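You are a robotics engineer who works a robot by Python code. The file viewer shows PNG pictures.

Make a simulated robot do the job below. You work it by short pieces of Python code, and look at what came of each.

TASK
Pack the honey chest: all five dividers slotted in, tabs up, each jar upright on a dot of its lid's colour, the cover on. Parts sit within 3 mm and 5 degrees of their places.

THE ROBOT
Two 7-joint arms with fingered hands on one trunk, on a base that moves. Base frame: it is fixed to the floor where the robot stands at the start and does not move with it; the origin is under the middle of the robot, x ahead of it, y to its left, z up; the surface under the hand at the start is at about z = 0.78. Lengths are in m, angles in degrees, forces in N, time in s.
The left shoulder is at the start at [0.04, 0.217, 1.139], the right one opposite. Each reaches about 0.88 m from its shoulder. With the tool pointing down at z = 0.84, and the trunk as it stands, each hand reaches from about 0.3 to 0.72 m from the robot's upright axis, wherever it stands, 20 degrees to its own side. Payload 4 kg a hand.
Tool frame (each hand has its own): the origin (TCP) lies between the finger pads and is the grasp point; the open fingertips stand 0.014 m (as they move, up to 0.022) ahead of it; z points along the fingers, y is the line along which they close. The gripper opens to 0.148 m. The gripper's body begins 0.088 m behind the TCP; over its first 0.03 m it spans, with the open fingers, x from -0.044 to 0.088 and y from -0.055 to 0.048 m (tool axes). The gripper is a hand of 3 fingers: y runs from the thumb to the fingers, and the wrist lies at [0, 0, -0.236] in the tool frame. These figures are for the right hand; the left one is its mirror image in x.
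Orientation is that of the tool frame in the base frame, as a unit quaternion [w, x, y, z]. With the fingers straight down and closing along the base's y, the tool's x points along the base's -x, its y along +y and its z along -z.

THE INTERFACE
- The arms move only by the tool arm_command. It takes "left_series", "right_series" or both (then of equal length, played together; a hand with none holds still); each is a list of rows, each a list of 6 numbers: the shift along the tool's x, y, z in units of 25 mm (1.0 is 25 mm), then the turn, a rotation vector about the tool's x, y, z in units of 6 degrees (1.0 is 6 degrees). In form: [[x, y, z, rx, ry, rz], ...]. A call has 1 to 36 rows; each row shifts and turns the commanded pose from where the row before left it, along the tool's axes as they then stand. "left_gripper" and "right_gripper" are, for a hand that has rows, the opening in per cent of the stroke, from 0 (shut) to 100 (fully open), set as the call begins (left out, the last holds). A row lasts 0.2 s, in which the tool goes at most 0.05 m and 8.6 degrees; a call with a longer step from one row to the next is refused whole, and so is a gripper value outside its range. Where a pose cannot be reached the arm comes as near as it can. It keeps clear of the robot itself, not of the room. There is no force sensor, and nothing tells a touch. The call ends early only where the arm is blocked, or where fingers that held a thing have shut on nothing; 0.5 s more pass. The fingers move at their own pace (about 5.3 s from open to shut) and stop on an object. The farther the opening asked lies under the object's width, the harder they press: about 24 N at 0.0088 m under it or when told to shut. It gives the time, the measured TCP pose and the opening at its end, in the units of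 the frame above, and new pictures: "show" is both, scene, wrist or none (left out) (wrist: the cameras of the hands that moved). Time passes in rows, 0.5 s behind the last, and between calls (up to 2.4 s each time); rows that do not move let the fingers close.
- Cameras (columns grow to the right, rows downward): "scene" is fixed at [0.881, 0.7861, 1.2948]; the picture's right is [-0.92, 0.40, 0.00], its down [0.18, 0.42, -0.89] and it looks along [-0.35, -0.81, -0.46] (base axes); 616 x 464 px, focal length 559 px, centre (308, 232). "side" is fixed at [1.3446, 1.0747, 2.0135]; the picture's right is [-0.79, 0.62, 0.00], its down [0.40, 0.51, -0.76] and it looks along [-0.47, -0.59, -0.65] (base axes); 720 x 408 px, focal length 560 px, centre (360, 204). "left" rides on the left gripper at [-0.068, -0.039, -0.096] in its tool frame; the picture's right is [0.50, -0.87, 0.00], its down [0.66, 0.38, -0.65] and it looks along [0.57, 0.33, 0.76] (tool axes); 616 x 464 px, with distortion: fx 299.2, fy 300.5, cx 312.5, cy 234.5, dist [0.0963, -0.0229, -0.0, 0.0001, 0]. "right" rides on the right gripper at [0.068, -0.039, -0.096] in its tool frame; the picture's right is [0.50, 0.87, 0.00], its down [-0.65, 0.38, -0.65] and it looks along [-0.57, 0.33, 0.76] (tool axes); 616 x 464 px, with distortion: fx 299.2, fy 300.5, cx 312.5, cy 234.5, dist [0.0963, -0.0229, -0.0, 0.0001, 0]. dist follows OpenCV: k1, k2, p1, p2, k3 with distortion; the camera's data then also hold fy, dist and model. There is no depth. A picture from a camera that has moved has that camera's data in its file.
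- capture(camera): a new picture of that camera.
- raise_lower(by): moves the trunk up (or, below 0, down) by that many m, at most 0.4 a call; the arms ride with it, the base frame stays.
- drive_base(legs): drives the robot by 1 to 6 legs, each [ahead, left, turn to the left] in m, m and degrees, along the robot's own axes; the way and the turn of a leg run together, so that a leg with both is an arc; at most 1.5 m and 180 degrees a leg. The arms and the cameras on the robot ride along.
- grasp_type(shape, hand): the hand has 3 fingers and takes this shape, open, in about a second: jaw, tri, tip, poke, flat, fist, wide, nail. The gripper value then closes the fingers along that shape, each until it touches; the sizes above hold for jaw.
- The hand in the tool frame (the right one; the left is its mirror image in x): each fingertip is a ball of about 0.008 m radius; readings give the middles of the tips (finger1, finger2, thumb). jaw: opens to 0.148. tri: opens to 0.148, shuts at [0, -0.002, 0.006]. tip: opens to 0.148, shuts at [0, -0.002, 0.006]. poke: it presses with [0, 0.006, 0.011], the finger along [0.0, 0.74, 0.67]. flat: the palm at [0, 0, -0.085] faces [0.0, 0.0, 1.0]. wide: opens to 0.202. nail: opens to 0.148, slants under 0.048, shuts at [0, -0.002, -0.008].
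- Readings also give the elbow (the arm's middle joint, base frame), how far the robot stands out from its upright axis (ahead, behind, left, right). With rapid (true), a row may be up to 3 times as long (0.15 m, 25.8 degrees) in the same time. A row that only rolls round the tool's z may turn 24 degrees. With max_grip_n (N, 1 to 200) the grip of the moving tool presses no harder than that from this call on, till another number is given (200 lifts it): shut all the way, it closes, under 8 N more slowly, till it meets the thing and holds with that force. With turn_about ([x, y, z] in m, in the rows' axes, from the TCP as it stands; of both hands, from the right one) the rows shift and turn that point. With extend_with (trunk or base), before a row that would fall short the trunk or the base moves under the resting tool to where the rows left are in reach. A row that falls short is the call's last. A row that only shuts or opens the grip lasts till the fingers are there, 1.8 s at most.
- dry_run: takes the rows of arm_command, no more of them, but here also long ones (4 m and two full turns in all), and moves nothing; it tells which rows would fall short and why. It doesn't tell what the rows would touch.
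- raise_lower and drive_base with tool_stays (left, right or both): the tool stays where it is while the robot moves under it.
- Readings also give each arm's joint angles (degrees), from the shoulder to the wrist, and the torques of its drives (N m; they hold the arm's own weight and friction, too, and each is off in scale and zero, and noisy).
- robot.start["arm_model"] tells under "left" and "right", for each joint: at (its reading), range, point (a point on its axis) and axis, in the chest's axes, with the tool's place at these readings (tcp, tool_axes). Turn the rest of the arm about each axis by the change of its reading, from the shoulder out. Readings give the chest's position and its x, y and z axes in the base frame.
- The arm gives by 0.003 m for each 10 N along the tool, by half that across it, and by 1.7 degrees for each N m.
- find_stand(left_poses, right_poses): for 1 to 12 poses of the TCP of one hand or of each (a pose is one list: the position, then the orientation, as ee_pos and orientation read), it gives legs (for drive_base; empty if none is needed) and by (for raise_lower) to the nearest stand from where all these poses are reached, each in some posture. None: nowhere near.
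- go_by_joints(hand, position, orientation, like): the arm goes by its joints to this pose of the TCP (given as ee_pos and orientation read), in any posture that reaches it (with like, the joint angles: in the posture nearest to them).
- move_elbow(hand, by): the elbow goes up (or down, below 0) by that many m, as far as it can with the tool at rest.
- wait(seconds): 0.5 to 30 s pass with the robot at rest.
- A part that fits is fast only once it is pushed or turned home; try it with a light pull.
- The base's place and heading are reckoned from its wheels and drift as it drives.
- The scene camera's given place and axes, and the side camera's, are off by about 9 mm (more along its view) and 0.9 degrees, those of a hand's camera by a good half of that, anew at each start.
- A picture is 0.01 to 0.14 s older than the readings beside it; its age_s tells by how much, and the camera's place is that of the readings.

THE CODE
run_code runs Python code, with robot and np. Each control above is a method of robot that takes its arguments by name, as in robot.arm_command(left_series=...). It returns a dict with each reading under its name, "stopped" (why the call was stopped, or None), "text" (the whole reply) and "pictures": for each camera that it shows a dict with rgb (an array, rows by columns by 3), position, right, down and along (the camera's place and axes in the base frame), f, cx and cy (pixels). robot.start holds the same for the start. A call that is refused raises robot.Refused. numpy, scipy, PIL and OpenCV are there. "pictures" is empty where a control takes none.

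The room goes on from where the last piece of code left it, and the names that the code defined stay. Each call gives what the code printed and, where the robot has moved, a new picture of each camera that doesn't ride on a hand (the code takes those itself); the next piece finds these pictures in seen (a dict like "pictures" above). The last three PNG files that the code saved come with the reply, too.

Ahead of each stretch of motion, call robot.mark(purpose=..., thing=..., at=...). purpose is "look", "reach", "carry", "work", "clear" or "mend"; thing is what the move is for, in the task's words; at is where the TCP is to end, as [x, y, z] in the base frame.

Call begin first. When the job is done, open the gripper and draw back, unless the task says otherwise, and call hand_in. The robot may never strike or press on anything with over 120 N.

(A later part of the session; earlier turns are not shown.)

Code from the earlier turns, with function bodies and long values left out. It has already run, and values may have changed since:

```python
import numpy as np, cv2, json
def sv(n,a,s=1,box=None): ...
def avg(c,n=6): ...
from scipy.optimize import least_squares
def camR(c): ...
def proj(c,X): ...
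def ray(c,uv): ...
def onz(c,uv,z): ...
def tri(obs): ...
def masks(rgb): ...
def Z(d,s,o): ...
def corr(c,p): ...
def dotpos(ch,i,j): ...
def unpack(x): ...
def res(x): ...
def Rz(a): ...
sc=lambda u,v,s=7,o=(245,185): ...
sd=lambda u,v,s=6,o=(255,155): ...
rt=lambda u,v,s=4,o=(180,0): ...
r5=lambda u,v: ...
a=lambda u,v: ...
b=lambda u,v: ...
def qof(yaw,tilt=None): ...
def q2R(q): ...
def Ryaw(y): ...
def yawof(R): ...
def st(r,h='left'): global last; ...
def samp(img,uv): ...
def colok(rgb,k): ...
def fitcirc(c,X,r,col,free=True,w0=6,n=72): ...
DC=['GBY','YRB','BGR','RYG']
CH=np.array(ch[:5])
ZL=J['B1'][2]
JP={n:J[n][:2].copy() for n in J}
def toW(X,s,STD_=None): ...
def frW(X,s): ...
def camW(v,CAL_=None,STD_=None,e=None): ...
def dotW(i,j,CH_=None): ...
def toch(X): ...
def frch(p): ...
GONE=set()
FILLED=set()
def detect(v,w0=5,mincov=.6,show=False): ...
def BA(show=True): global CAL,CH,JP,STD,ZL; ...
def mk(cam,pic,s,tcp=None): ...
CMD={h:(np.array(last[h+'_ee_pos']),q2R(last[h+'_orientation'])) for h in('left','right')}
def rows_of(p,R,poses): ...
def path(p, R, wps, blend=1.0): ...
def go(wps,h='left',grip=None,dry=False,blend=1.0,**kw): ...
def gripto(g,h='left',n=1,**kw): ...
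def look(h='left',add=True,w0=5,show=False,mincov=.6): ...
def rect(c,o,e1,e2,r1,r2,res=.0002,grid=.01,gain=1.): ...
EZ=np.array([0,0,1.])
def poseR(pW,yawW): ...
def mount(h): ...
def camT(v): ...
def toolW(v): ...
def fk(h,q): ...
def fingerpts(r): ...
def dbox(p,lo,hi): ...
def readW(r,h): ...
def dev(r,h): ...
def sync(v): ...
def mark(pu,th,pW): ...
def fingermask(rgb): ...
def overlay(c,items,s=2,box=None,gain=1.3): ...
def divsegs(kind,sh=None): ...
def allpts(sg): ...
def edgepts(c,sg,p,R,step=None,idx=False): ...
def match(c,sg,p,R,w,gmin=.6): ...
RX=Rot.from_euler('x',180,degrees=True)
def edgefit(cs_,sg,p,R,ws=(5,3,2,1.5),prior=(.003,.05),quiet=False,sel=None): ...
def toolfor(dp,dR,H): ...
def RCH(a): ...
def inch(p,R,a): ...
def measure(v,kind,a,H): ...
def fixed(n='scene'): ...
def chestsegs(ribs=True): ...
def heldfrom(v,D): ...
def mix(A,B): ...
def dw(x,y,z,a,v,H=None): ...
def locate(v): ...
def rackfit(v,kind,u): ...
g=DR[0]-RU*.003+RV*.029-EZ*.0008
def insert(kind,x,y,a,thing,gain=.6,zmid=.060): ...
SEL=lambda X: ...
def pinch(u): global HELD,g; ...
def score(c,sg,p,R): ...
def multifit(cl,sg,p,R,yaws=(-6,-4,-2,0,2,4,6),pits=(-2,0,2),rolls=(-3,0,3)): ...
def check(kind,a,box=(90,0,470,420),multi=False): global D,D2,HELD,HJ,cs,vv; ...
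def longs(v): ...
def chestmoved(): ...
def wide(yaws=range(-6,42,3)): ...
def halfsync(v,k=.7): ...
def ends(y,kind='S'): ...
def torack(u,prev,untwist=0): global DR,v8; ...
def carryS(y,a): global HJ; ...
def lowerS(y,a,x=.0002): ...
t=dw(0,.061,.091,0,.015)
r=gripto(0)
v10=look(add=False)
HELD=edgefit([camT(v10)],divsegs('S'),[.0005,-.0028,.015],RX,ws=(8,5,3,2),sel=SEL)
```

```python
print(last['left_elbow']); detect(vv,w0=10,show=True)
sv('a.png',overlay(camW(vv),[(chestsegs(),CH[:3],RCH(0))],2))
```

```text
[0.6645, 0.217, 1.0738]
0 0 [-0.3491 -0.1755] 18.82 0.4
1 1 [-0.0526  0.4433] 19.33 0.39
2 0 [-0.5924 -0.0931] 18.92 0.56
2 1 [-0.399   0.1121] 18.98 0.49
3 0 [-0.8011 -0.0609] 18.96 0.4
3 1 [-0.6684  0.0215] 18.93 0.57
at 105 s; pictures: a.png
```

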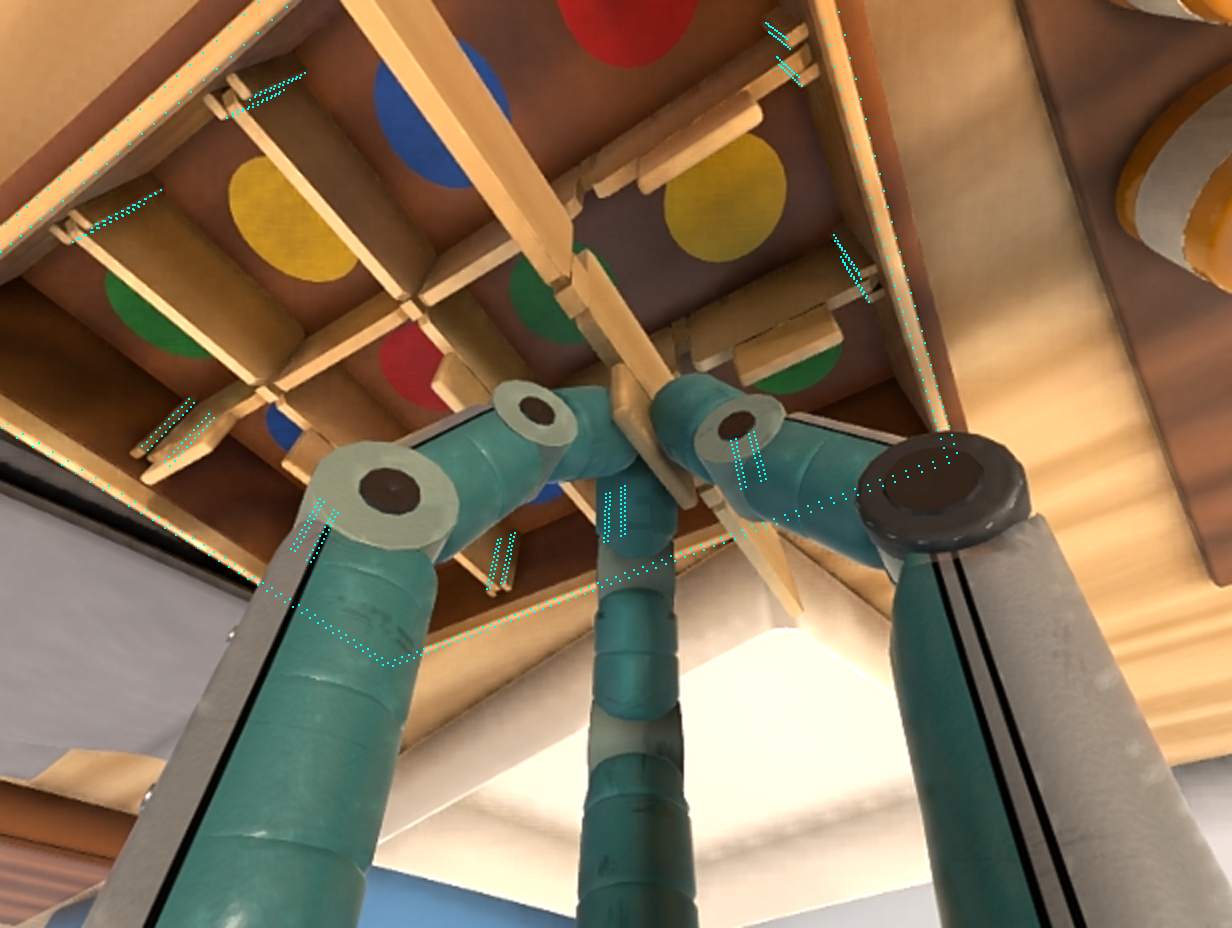

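```python
def colok(rgb,k):
    rgb=np.nan_to_num(rgb); hsv=cv2.cvtColor(np.clip(rgb,0,255).astype(np.uint8).reshape(-1,1,3),cv2.COLOR_RGB2HSV).astype(int)[:,0];h,s,v=hsv.T
    return {'R':((h<4)|(h>170))&(s>110)&(v>45),'G':(h>42)&(h<78)&(s>70)&(v>30),'B':(h>104)&(h<125)&(s>70)&(v>35),'Y':(h>17)&(h<32)&(s>160)&(v>60)}[k].reshape(rgb.shape[:-1])
def locate(v,lids=False,quiet=False):
    for w0 in(7,3):
        c=camW(v); A=[]
        for i in range(4):
            for j in range(3):
                if (i,j) in FILLED: continue
                f=fitcirc(c,dotW(i,j),.0189,DC[i][j],w0=w0,free=False)
                if f and f['cov']>.3 and np.linalg.norm(f['X']-dotW(i,j))<(.005 if w0>3 else .0015): A.append(('%d%d'%(i,j),dotW(i,j),.0189,f['pts']))
        for n in JP:
            if n in GONE or not lids: continue
            X=np.r_[JP[n],ZL]; f=fitcirc(c,X,.0199,n[0],w0=w0,free=False)
            if f and f['cov']>.4 and np.linalg.norm(f['X']-X)<(.005 if w0>3 else .002): A.append((n,X,.0199,f['pts']))
        if not A: print('   locate: nothing'); return False
        def F(e):
            c=camW(v,e=e); d=np.concatenate([(np.linalg.norm(onz(c,q,X[2])[:,:2]-X[:2],axis=1)-r)/(np.linalg.norm(X-c['position'])/300) for n,X,r,q in A]); return np.r_[d/.6,e[:3]/.0015,e[3:]/.002]
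        o=least_squares(F,v.get('e',np.zeros(6)),x_scale=.001); v['e']=o.x
    if not quiet: print('   locate',[a[0] for a in A],np.round(o.x*1000,1),'rms px',round(o.fun[:-6].std()*.6,2))
    return True
check('S',0,multi=True); E=ends(.061); longs(vv)
```

```text
locate ['00', '10', '11', '20', '21', '30', '31'] [ 0.5  0.1  0.1 -0.4 -0.1 -2.3] rms px 0.12
   scores [346, 345, 345, 345, 345, 344]
   edgefit n 196 med 0.11
   held [-0.52 -4.32 11.89] [-3.49 -0.71 -1.81]
   hand  chest mm [ 0.35 62.02 92.31]  rot [-3.31  1.12  1.49]
   joint chest mm [ 0.22 62.1  92.65]  rot [-3.36  0.72  1.57]
   bottom corners [[-90.7, -3.3, 60.0], [90.3, 1.5, 57.3]]
   long chest mm [31.    0.1  33.66]  rot [ 0.   -0.49  0.36]
   long chest mm [-29.73  -0.25  33.02]  rot [-0.06 -0.34  0.01]
at 105 s; pictures: a.png, b.png
```

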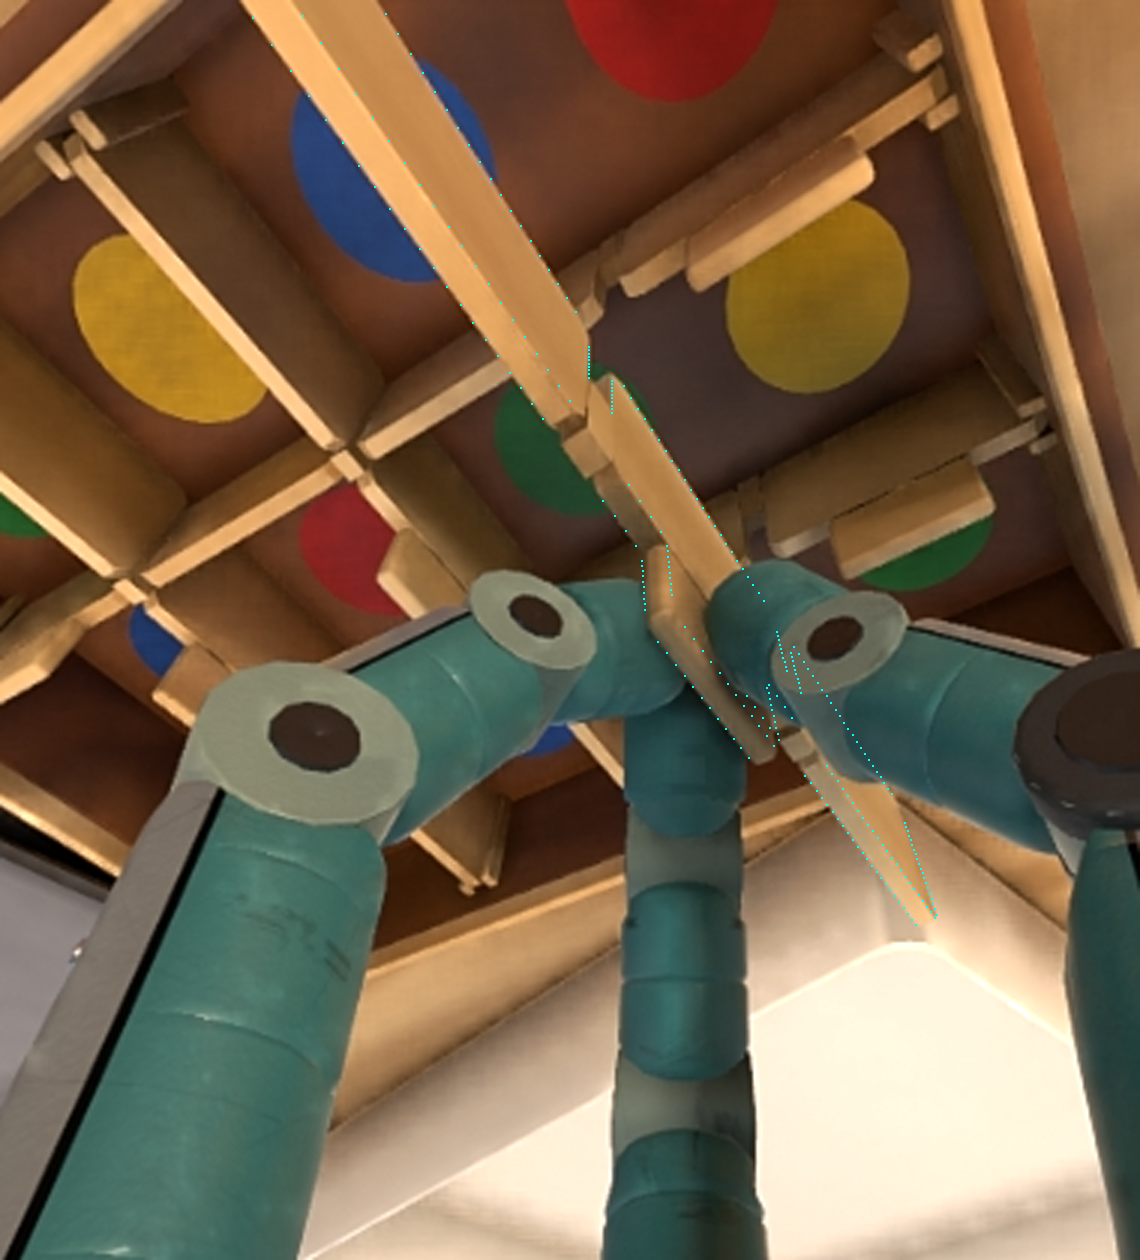

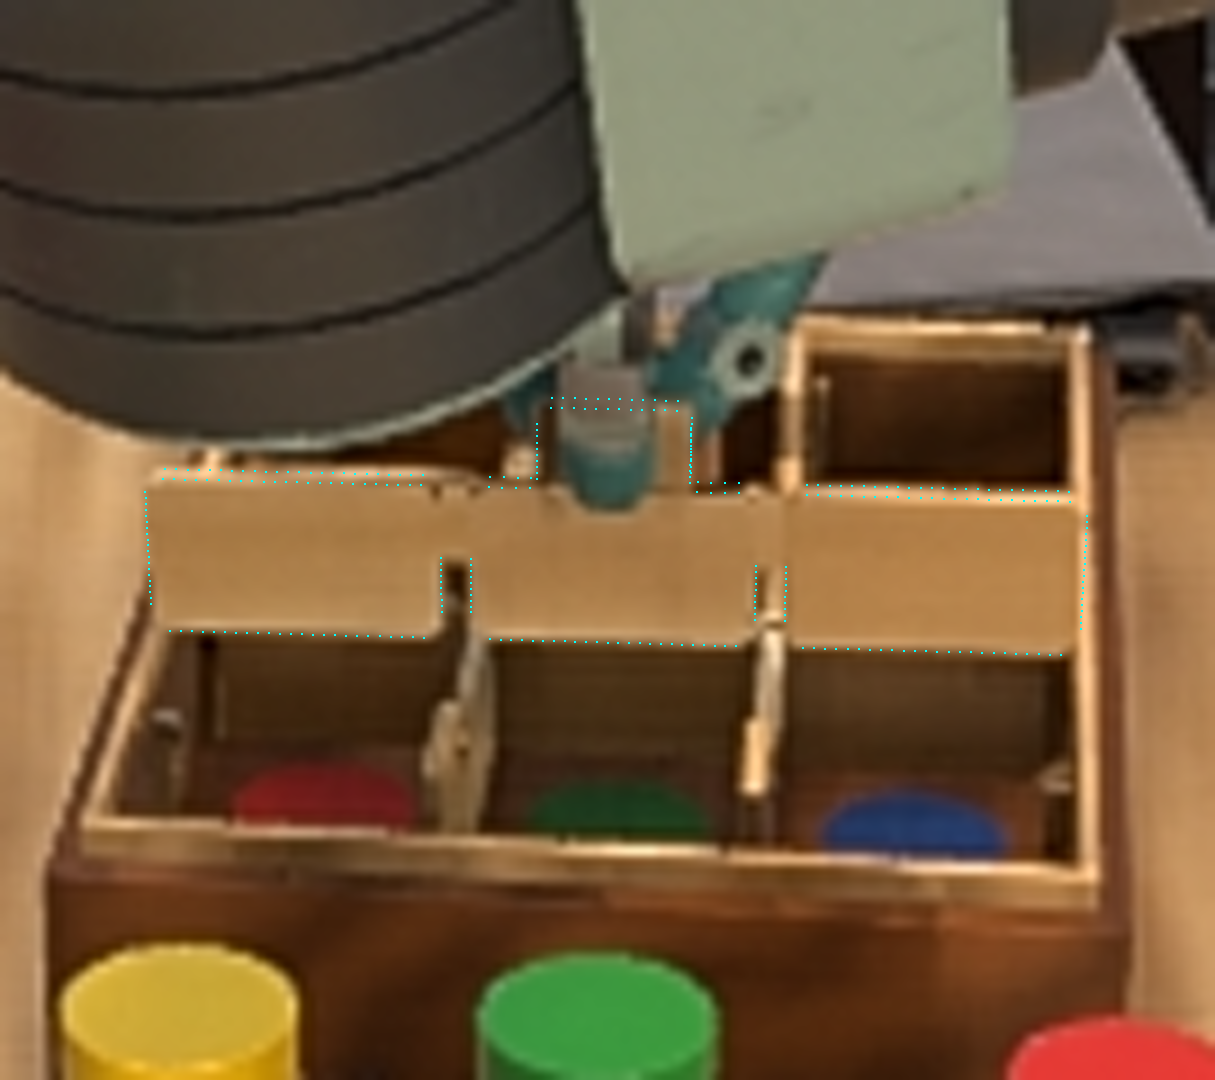

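```python
print(lowerS(.0609,0,x=.0003)); print(last['left_elbow'])
```

```text
sync mm [ 1.  -1.  -0.5] [ 0.11 -0.06 -0.24]
left t 105.8 pos [ 0.5159 -0.0157  0.8868] ypr [150.9    0.83  -3.18] w 0.0056 q [69.5, 58.8, -67.0, 128.6, -142.7, 130.6, 145.1] stopped None
   meas-cmd mm [ 0.2 -0.1  0.9] deg [-0.31  0.1   0.47] tq [12.92, 2.52, 6.41, -0.39, -0.24, 0.09, 0.15] chest [0.0962, 0.1972, 1.139] tips [[-0.0065, 0.0043, 0.0056], [0.0071, 0.0034, 0.006], [0.0001, -0.0116, 0.0054]]
   locate ['00', '10', '11', '20', '21', '30', '31'] [ 1.3 -0.3  0.1 -2.7  1.4  1.1] rms px 0.14
   scores [345, 345, 345, 345, 345, 345]
   edgefit n 195 med 0.13
   held [-0.34 -4.29 12.19] [-3.28 -1.   -1.67]
   hand  chest mm [ 1.18 61.3  84.75]  rot [-0.33  0.58  0.35]
   joint chest mm [ 1.26 61.23 84.49]  rot [-0.27  0.28  0.43]
   bottom corners [[-89.5, -0.5, 51.1], [91.5, 0.8, 50.0]]
   sync mm [ 1.  -0.1 -0.2] [-0.36  0.31  0.54]
left t 107.1 pos [ 0.5136 -0.0146  0.8747] ypr [150.27   1.36  -3.8 ] w 0.0056 q [68.3, 58.4, -68.1, 128.8, -144.2, 129.9, 145.5] stopped None
   meas-cmd mm [-1.9  0.9  1.7] deg [ 0.25 -0.54 -0.28] tq [10.9, 2.83, 5.65, -0.84, -0.79, -0.43, 0.25] chest [0.0956, 0.1972, 1.1384] tips [[-0.0065, 0.0043, 0.0056], [0.0071, 0.0034, 0.006], [0.0001, -0.0116, 0.0054]]
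   locate ['00', '10', '12', '20', '21', '30', '31'] [ 1.8  0.4 -0.1  0.2 -0.2 -1.2] rms px 0.12
   edgefit n 506 med 0.19
   edgefit n 208 med 0.15
   held [-0.36 -4.41 11.77] [-2.9   2.56 -1.61]
   hand  chest mm [-0.33 61.47 73.51]  rot [ 0.79 -3.43 -0.52]
   joint chest mm [-0.45 61.51 73.65]  rot [ 0.77 -3.8  -0.44]
   bottom corners [[-88.5, 1.8, 33.8], [92.1, 0.3, 45.5]]
not lined up 2
None
[0.6628, 0.2031, 1.0732]
at 107 s; pictures: scene, side, a.png, b.png
```

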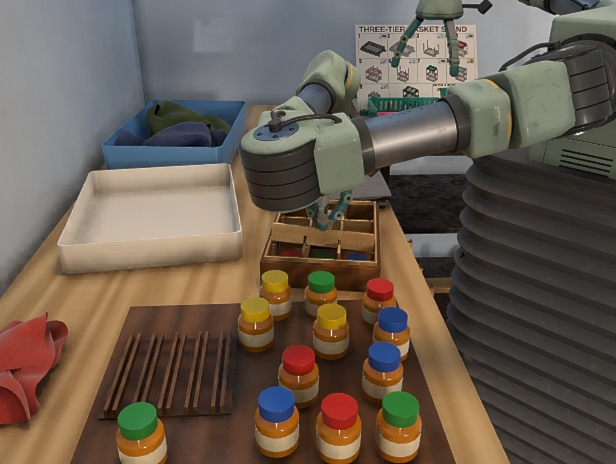

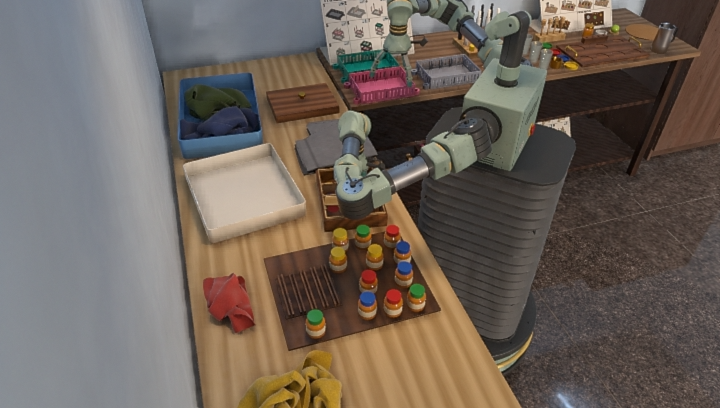

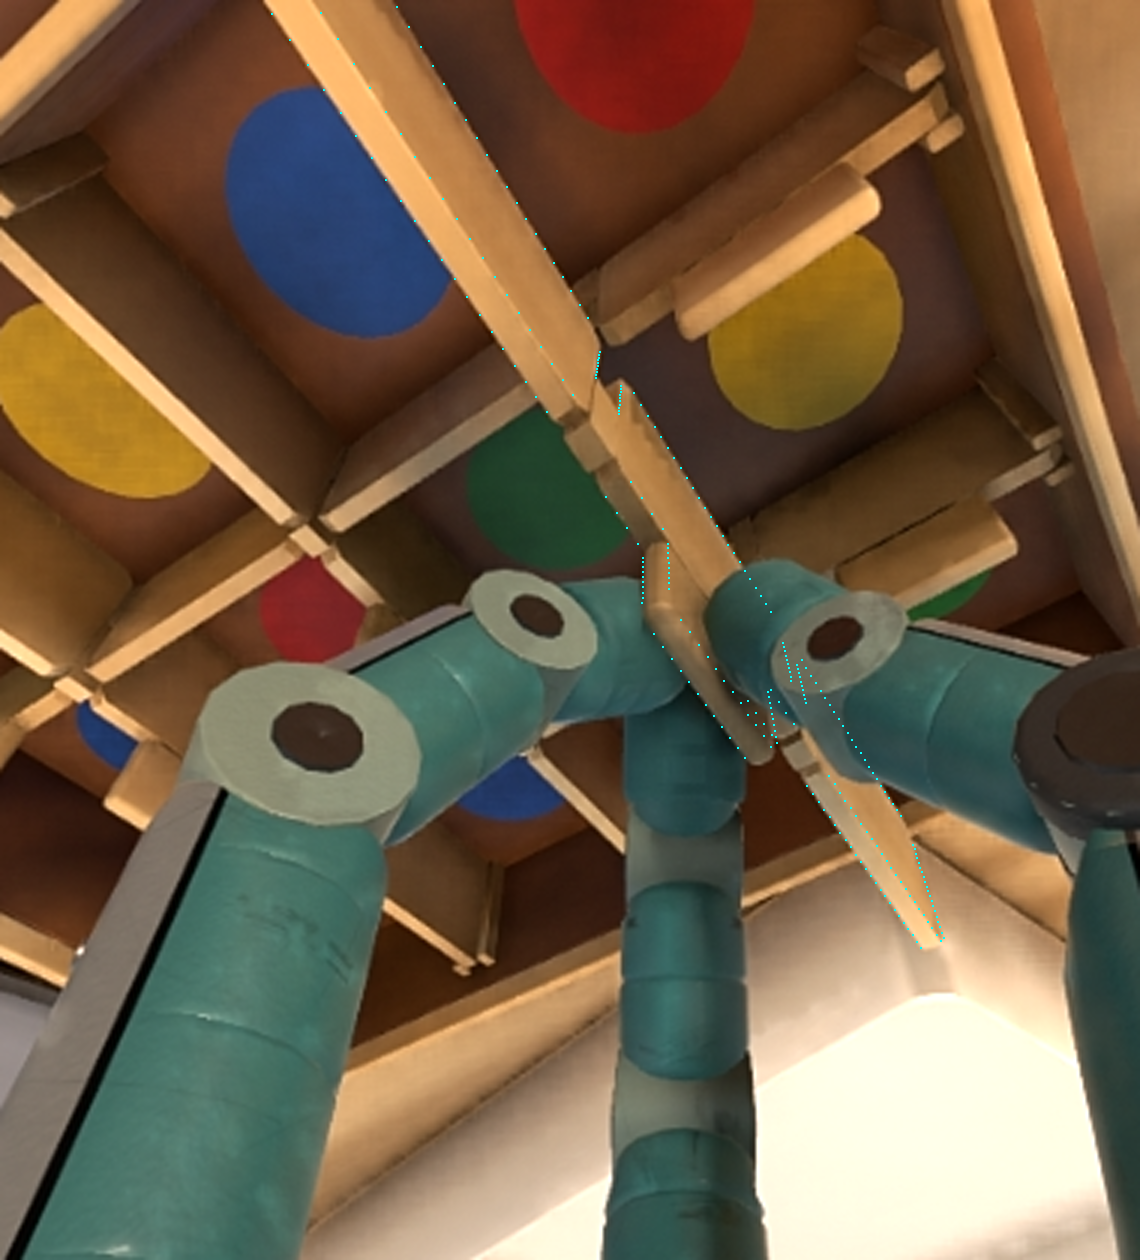

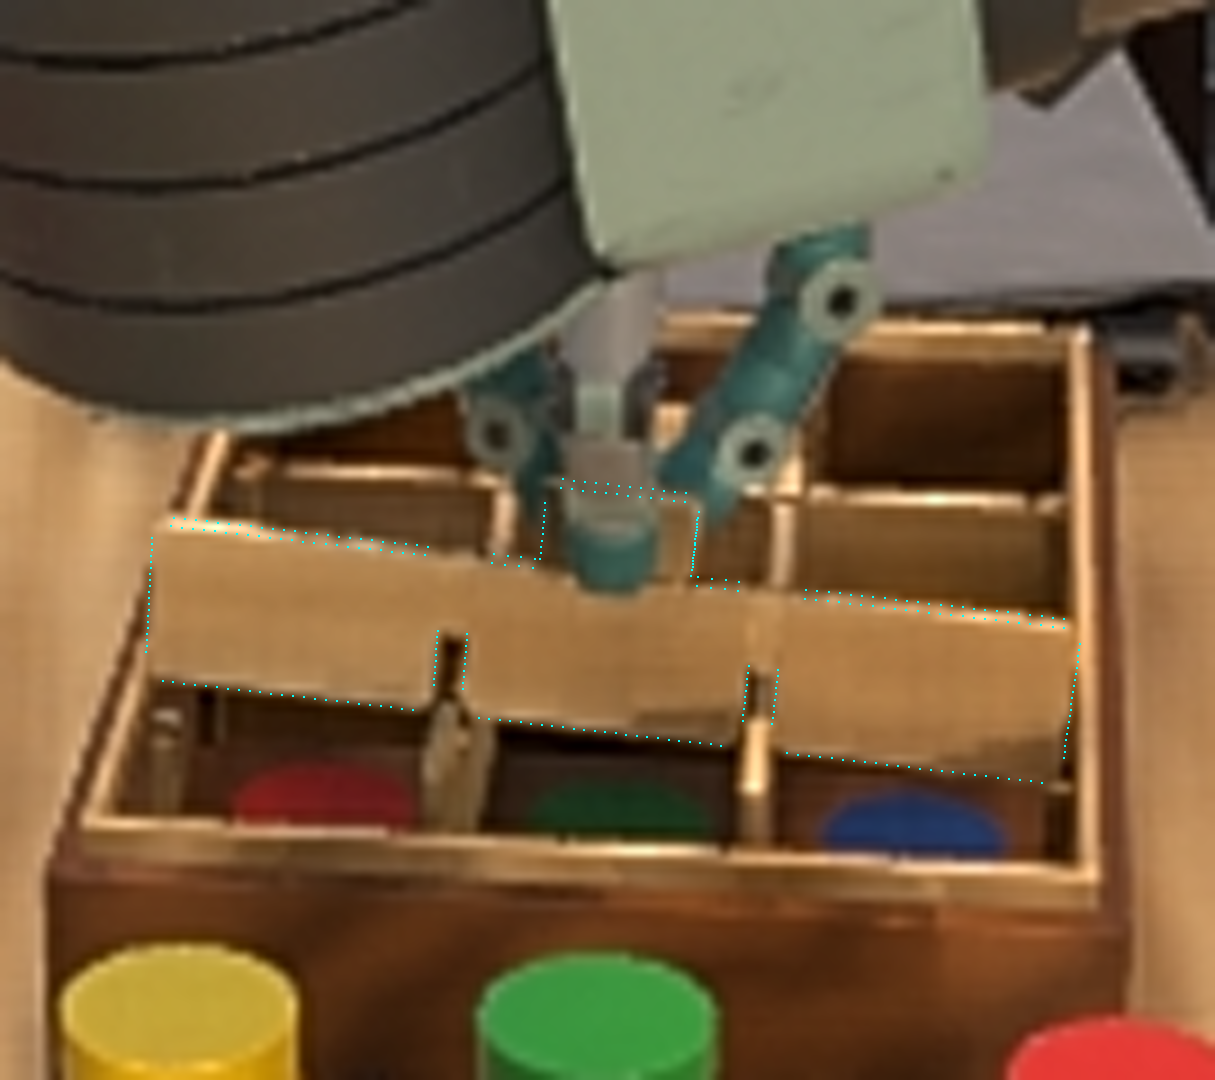

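```python
p,R=CMD['left']; mark('mend','short divider',p+EZ*.012)
go([(p+EZ*.012,R,.005)],blend=.6)
check('S',0,multi=True); E=ends(.0609)
```

```text
left t 108.2 pos [ 0.5137 -0.0142  0.8863] ypr [150.27   1.36  -3.8 ] w 0.0055 q [69.9, 58.5, -67.8, 129.0, -143.5, 131.2, 145.0] stopped None
   meas-cmd mm [-1.8  1.3  1.3] deg [ 0.25 -0.54 -0.28] tq [12.95, 2.28, 6.51, -0.91, -0.15, 0.04, 0.17] chest [0.0964, 0.1979, 1.1383] tips [[-0.0065, 0.0043, 0.0056], [0.0071, 0.0034, 0.006], [0.0001, -0.0116, 0.0054]]
   locate ['00', '10', '11', '20', '21', '30', '31'] [ 0.4 -0.8 -1.3 -1.5  0.1 -0.6] rms px 0.12
   scores [344, 344, 344, 344, 344, 344]
   edgefit n 207 med 0.14
   held [-0.29 -4.4  12.1 ] [-3.13  0.94 -1.52]
   hand  chest mm [ 0.29 61.27 82.84]  rot [ 0.51 -1.89 -0.55]
   joint chest mm [ 0.26 61.23 82.7 ]  rot [ 0.53 -2.24 -0.48]
   bottom corners [[-88.9, 1.4, 45.4], [92.0, -0.1, 52.2]]
at 108 s; pictures: scene, side, a.png, b.png
```

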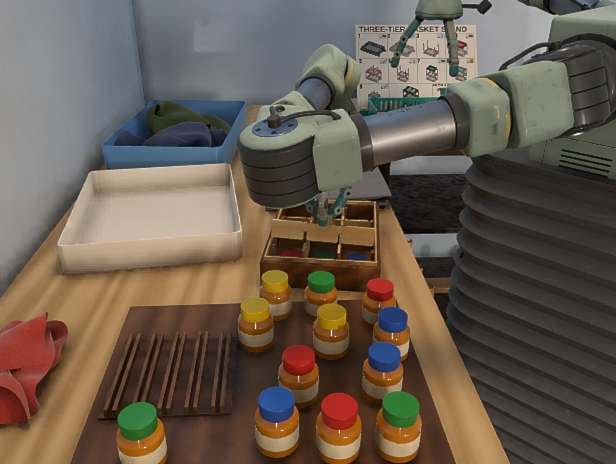

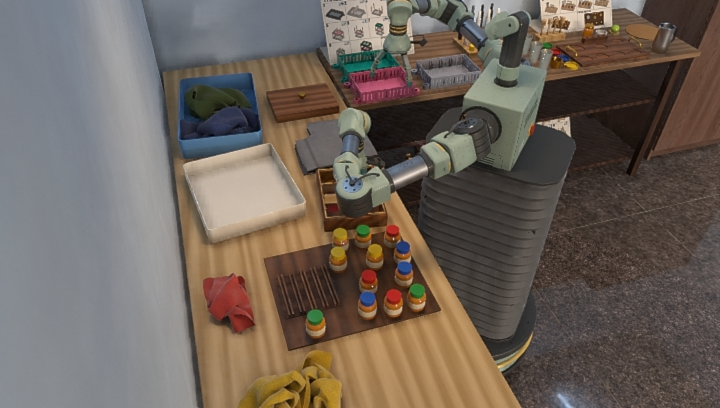

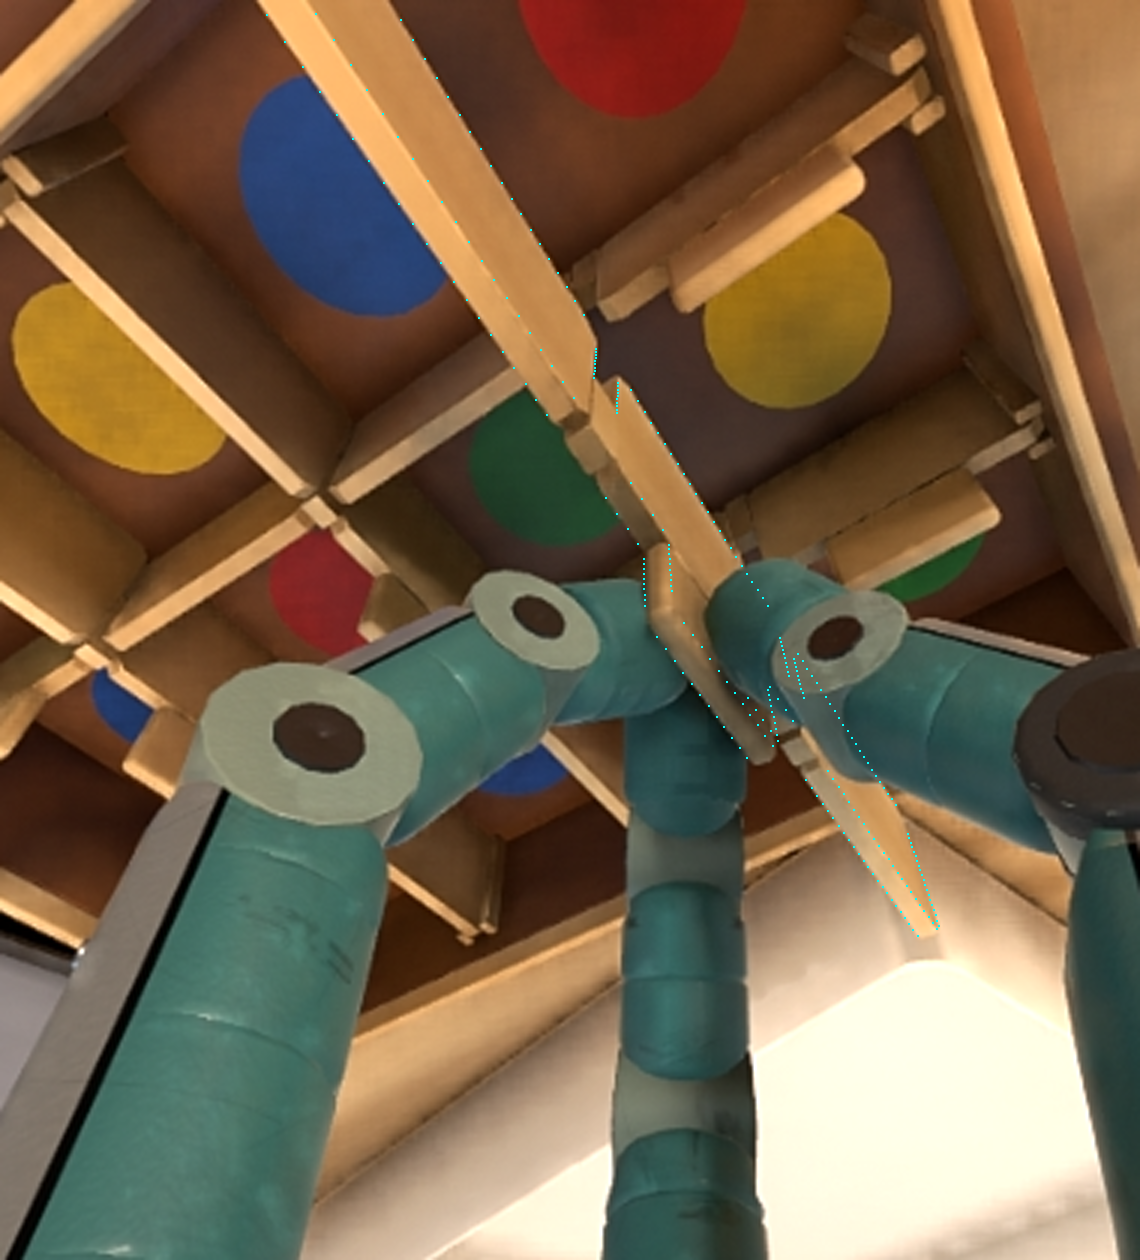

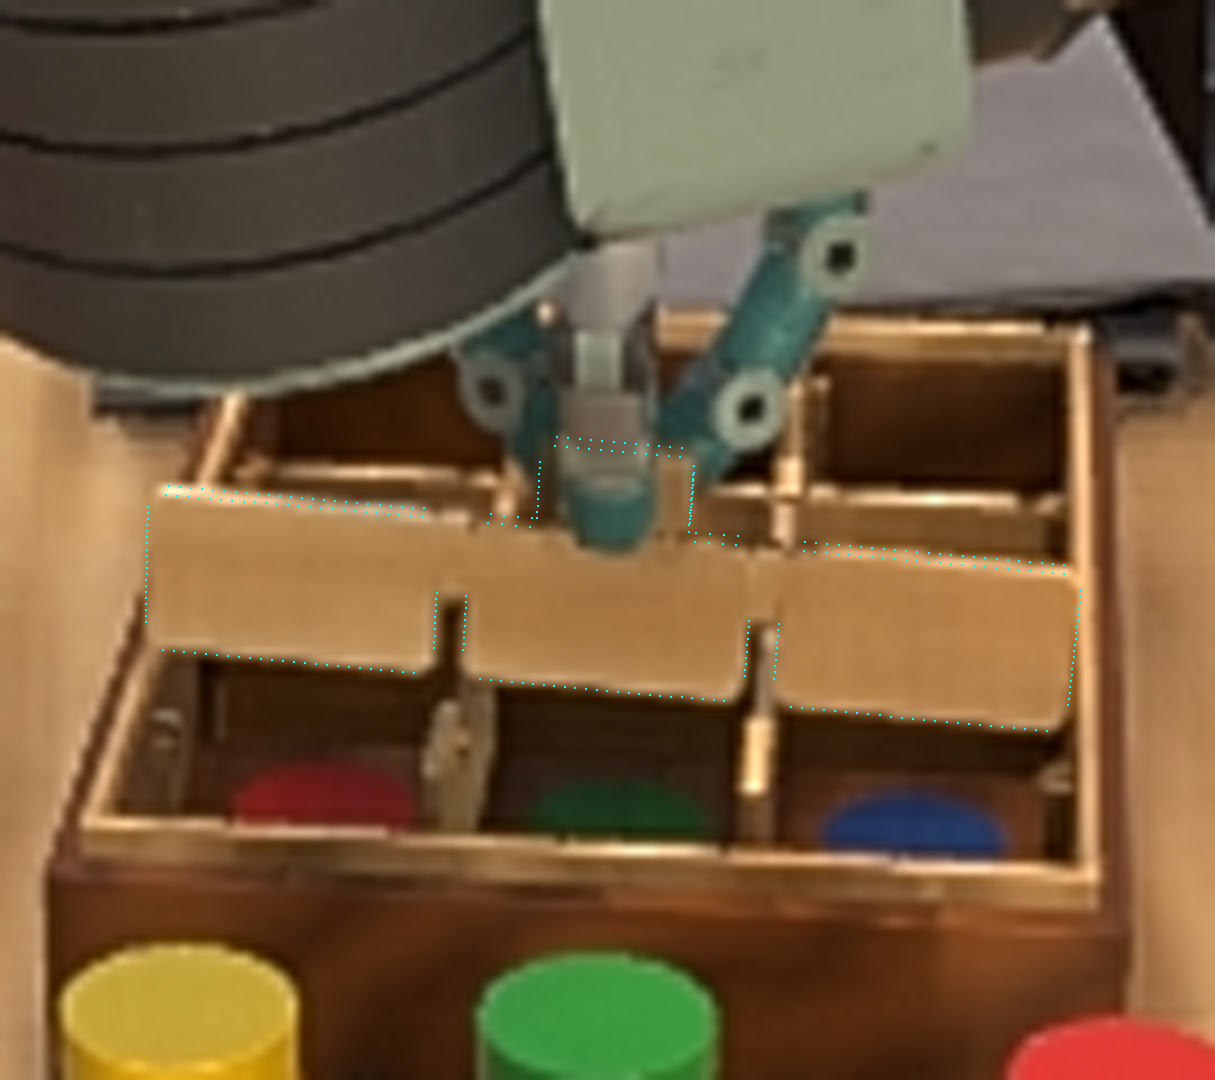

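```python
halfsync(vv,.9); mark('carry','short divider',dw(0,.0609,.034,0,0)[0])
go([dw(-.0002,.0609,.0805,0,.001)],blend=.8)
check('S',0); E=ends(.0609)
```

```text
sync mm [-0.1  0.2 -1.4] [ 0.24 -0.39 -0.28]
left t 109.5 pos [ 0.5146 -0.0142  0.883 ] ypr [150.81  -0.89  -2.97] w 0.0055 q [68.6, 59.0, -66.3, 127.6, -141.3, 129.9, 144.4] stopped None
   meas-cmd mm [-0.8  1.3  1.5] deg [-0.14  0.07  0.04] tq [12.2, 2.47, 6.21, -0.82, -0.25, -0.07, 0.2] chest [0.0964, 0.1979, 1.1383] tips [[-0.0065, 0.0043, 0.0056], [0.0071, 0.0034, 0.006], [0.0001, -0.0116, 0.0054]]
   locate ['00', '10', '20', '21', '30', '31'] [ 2.4  0.6 -1.  -0.8 -0.8 -1.4] rms px 0.12
   edgefit n 500 med 0.19
   edgefit n 206 med 0.17
   held [-0.26 -4.42 12.06] [-3.13  1.04 -1.55]
   hand  chest mm [ 0.26 61.86 81.29]  rot [-0.03  0.65 -0.06]
   joint chest mm [-0.03 62.01 81.8 ]  rot [-0.09 -0.14  0.14]
   bottom corners [[-90.5, 0.9, 47.8], [90.5, 1.2, 47.6]]
at 109 s; pictures: scene, side, a.png, b.png
```

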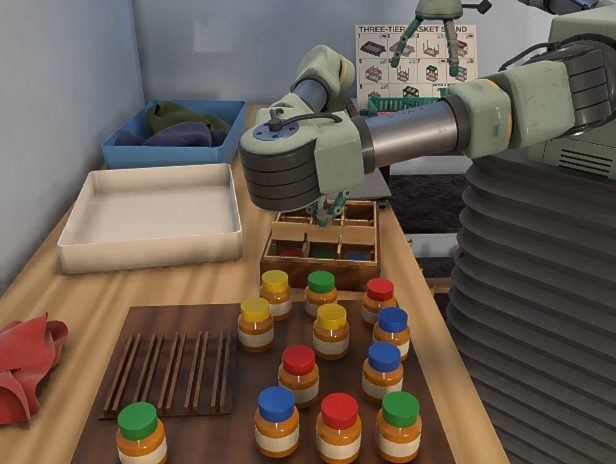

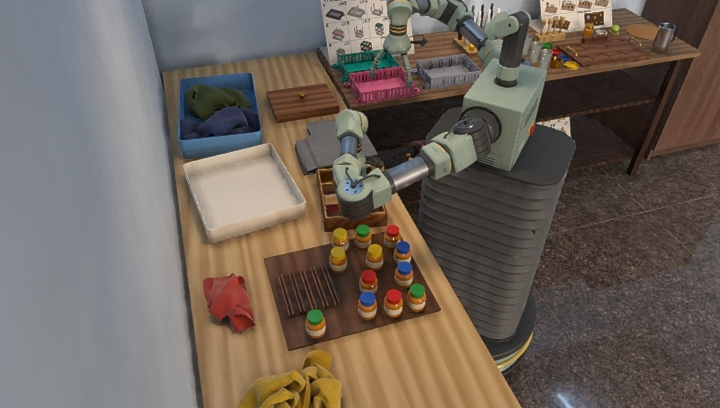

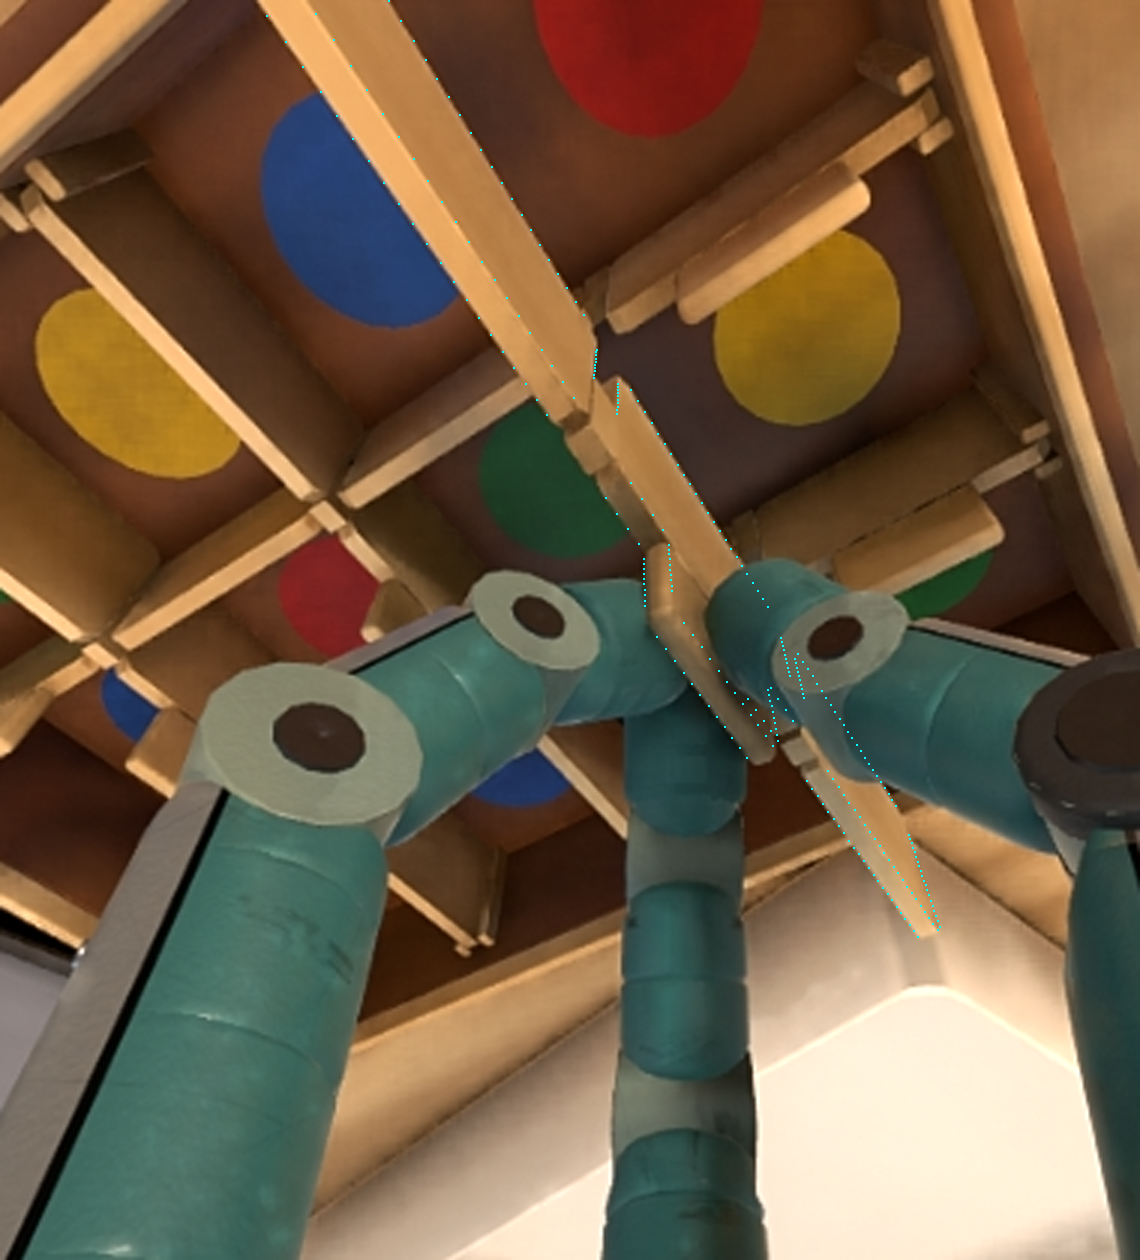

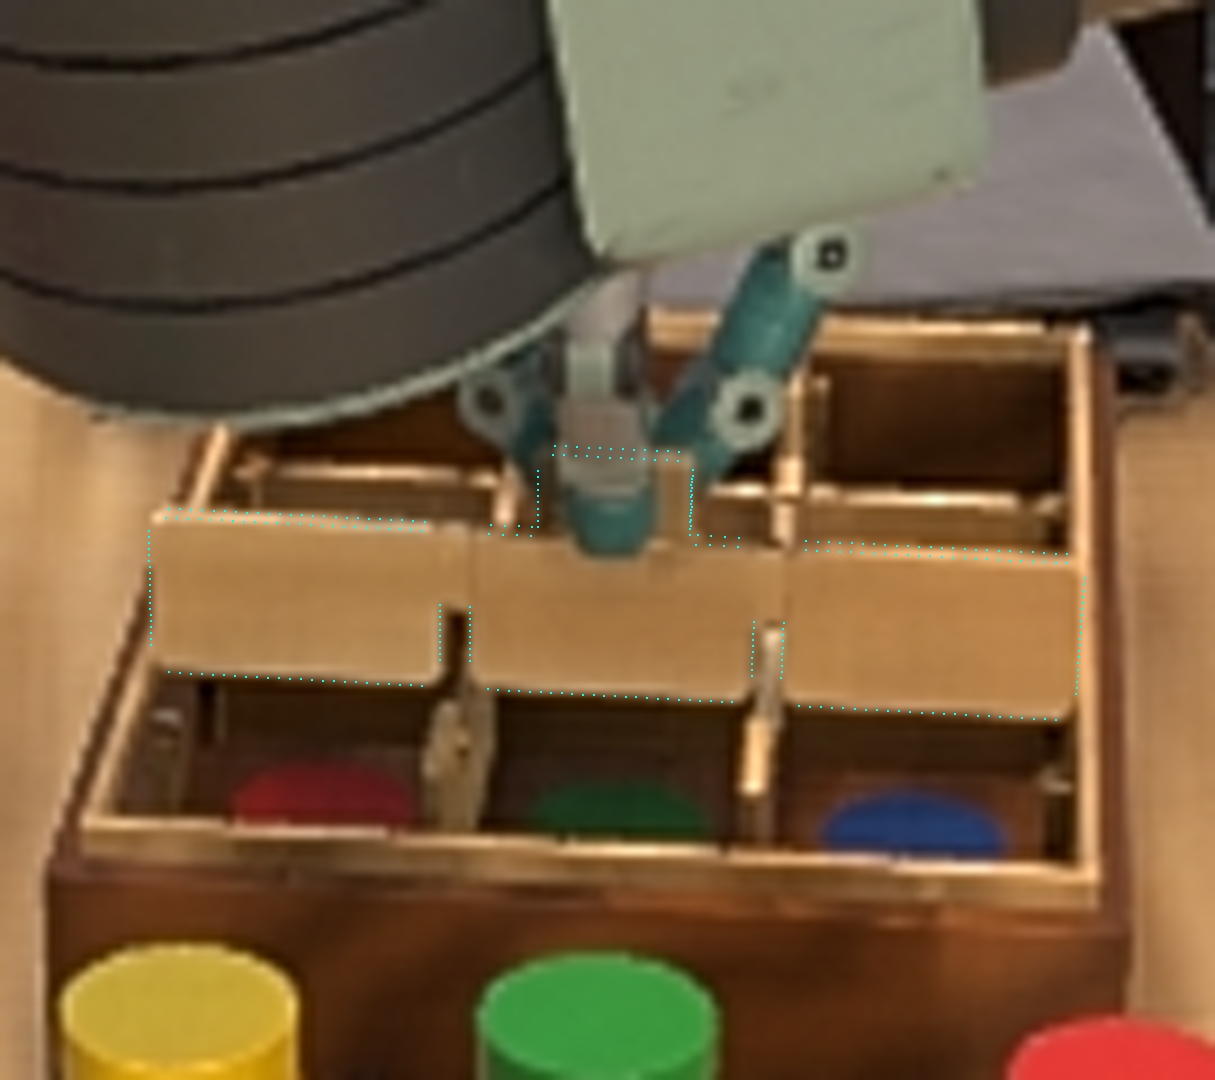

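```python
p,R=CMD['left']; CY=Rz(CH[3])[:,1]; CX=Rz(CH[3])[:,0]
go([(p-EZ*.0095-CY*.0008,R,.003)],blend=.6)
check('S',0); E=ends(.0609)
if abs(E[:,0].mean()-.3)<.9 and np.abs(E[:,1]).max()<1.1 and abs(E[0,1]-E[1,1])<1.1 and abs(E[0,2]-E[1,2])<2: print(insert('S',.0003,.0609,0,'short divider'))
```

```text
left t 110.7 pos [ 0.5133 -0.015   0.8736] ypr [150.95  -0.83  -3.22] w 0.0055 q [67.1, 58.8, -66.5, 127.4, -142.2, 128.7, 145.0] stopped None
   meas-cmd mm [-1.7  1.2  1.6] deg [ 0.05 -0.1   0.18] tq [12.02, 2.81, 6.2, -0.48, -0.26, -0.1, 0.25] chest [0.0965, 0.1979, 1.1383] tips [[-0.0065, 0.0043, 0.0056], [0.0071, 0.0034, 0.006], [0.0001, -0.0116, 0.0054]]
   locate ['00', '10', '12', '20', '21', '30', '31'] [ 1.2 -0.7 -0.4 -0.8  0.5 -0.8] rms px 0.13
   edgefit n 496 med 0.2
   edgefit n 206 med 0.15
   held [-0.24 -4.41 12.05] [-3.14  0.84 -1.49]
   hand  chest mm [-0.09 60.7  71.35]  rot [-0.08  0.25 -0.  ]
   joint chest mm [-0.31 60.75 71.54]  rot [-0.08 -0.01  0.06]
   bottom corners [[-90.8, -0.3, 37.6], [90.2, -0.1, 37.4]]
left t 112.0 pos [ 0.5134 -0.0157  0.8629] ypr [150.95  -0.94  -3.19] w 0.0055 q [65.6, 58.7, -66.8, 127.0, -142.9, 127.4, 145.3] stopped None
   meas-cmd mm [-2.   0.5  2.4] deg [0.08 0.01 0.18] tq [12.11, 2.84, 6.43, -0.39, -0.29, -0.11, 0.25] chest [0.0965, 0.1979, 1.1383] tips [[-0.0065, 0.0043, 0.0056], [0.0071, 0.0034, 0.006], [0.0001, -0.0116, 0.0054]]
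   locate ['10', '12', '20', '30', '31'] [ 0.9  0.3  0.4 -0.5 -0.3 -0.4] rms px 0.1
   edgefit n 497 med 0.21
   edgefit n 206 med 0.14
   held [-0.28 -4.45 12.16] [-2.73  1.11 -1.47]
   hand  chest mm [ 0.18 60.22 61.43]  rot [ 0.32  0.16 -0.1 ]
   joint chest mm [ 0.12 60.18 61.24]  rot [ 0.32 -0.26 -0.  ]
left t 113.5 pos [ 0.5143 -0.0154  0.8355] ypr [150.95  -0.83  -3.22] w 0.0055 q [61.5, 58.4, -67.3, 126.1, -145.0, 123.8, 146.4] stopped None
   meas-cmd mm [-1.   0.8  4.3] deg [ 0.05 -0.1   0.18] tq [10.4, 3.15, 5.58, -0.35, -0.34, -0.32, 0.19] chest [0.0962, 0.1982, 1.1383] tips [[-0.0062, 0.0034, 0.0044], [0.0071, 0.0034, 0.006], [0.0001, -0.0116, 0.0054]]
   locate ['10', '20', '30'] [ 0.6  0.4 -0.3 -0.3  0.1 -0.4] rms px 0.12
   edgefit n 492 med 0.25
   edgefit n 202 med 0.12
   held [ 0.01 -4.16 12.56] [-2.35  0.56 -1.34]
   hand  chest mm [ 0.05 60.24 33.39]  rot [ 0.74  0.34 -0.1 ]
   joint chest mm [ 0.05 60.19 33.19]  rot [ 0.78  0.17 -0.06]
True
at 113 s; pictures: scene, side, a.png, b.png
```

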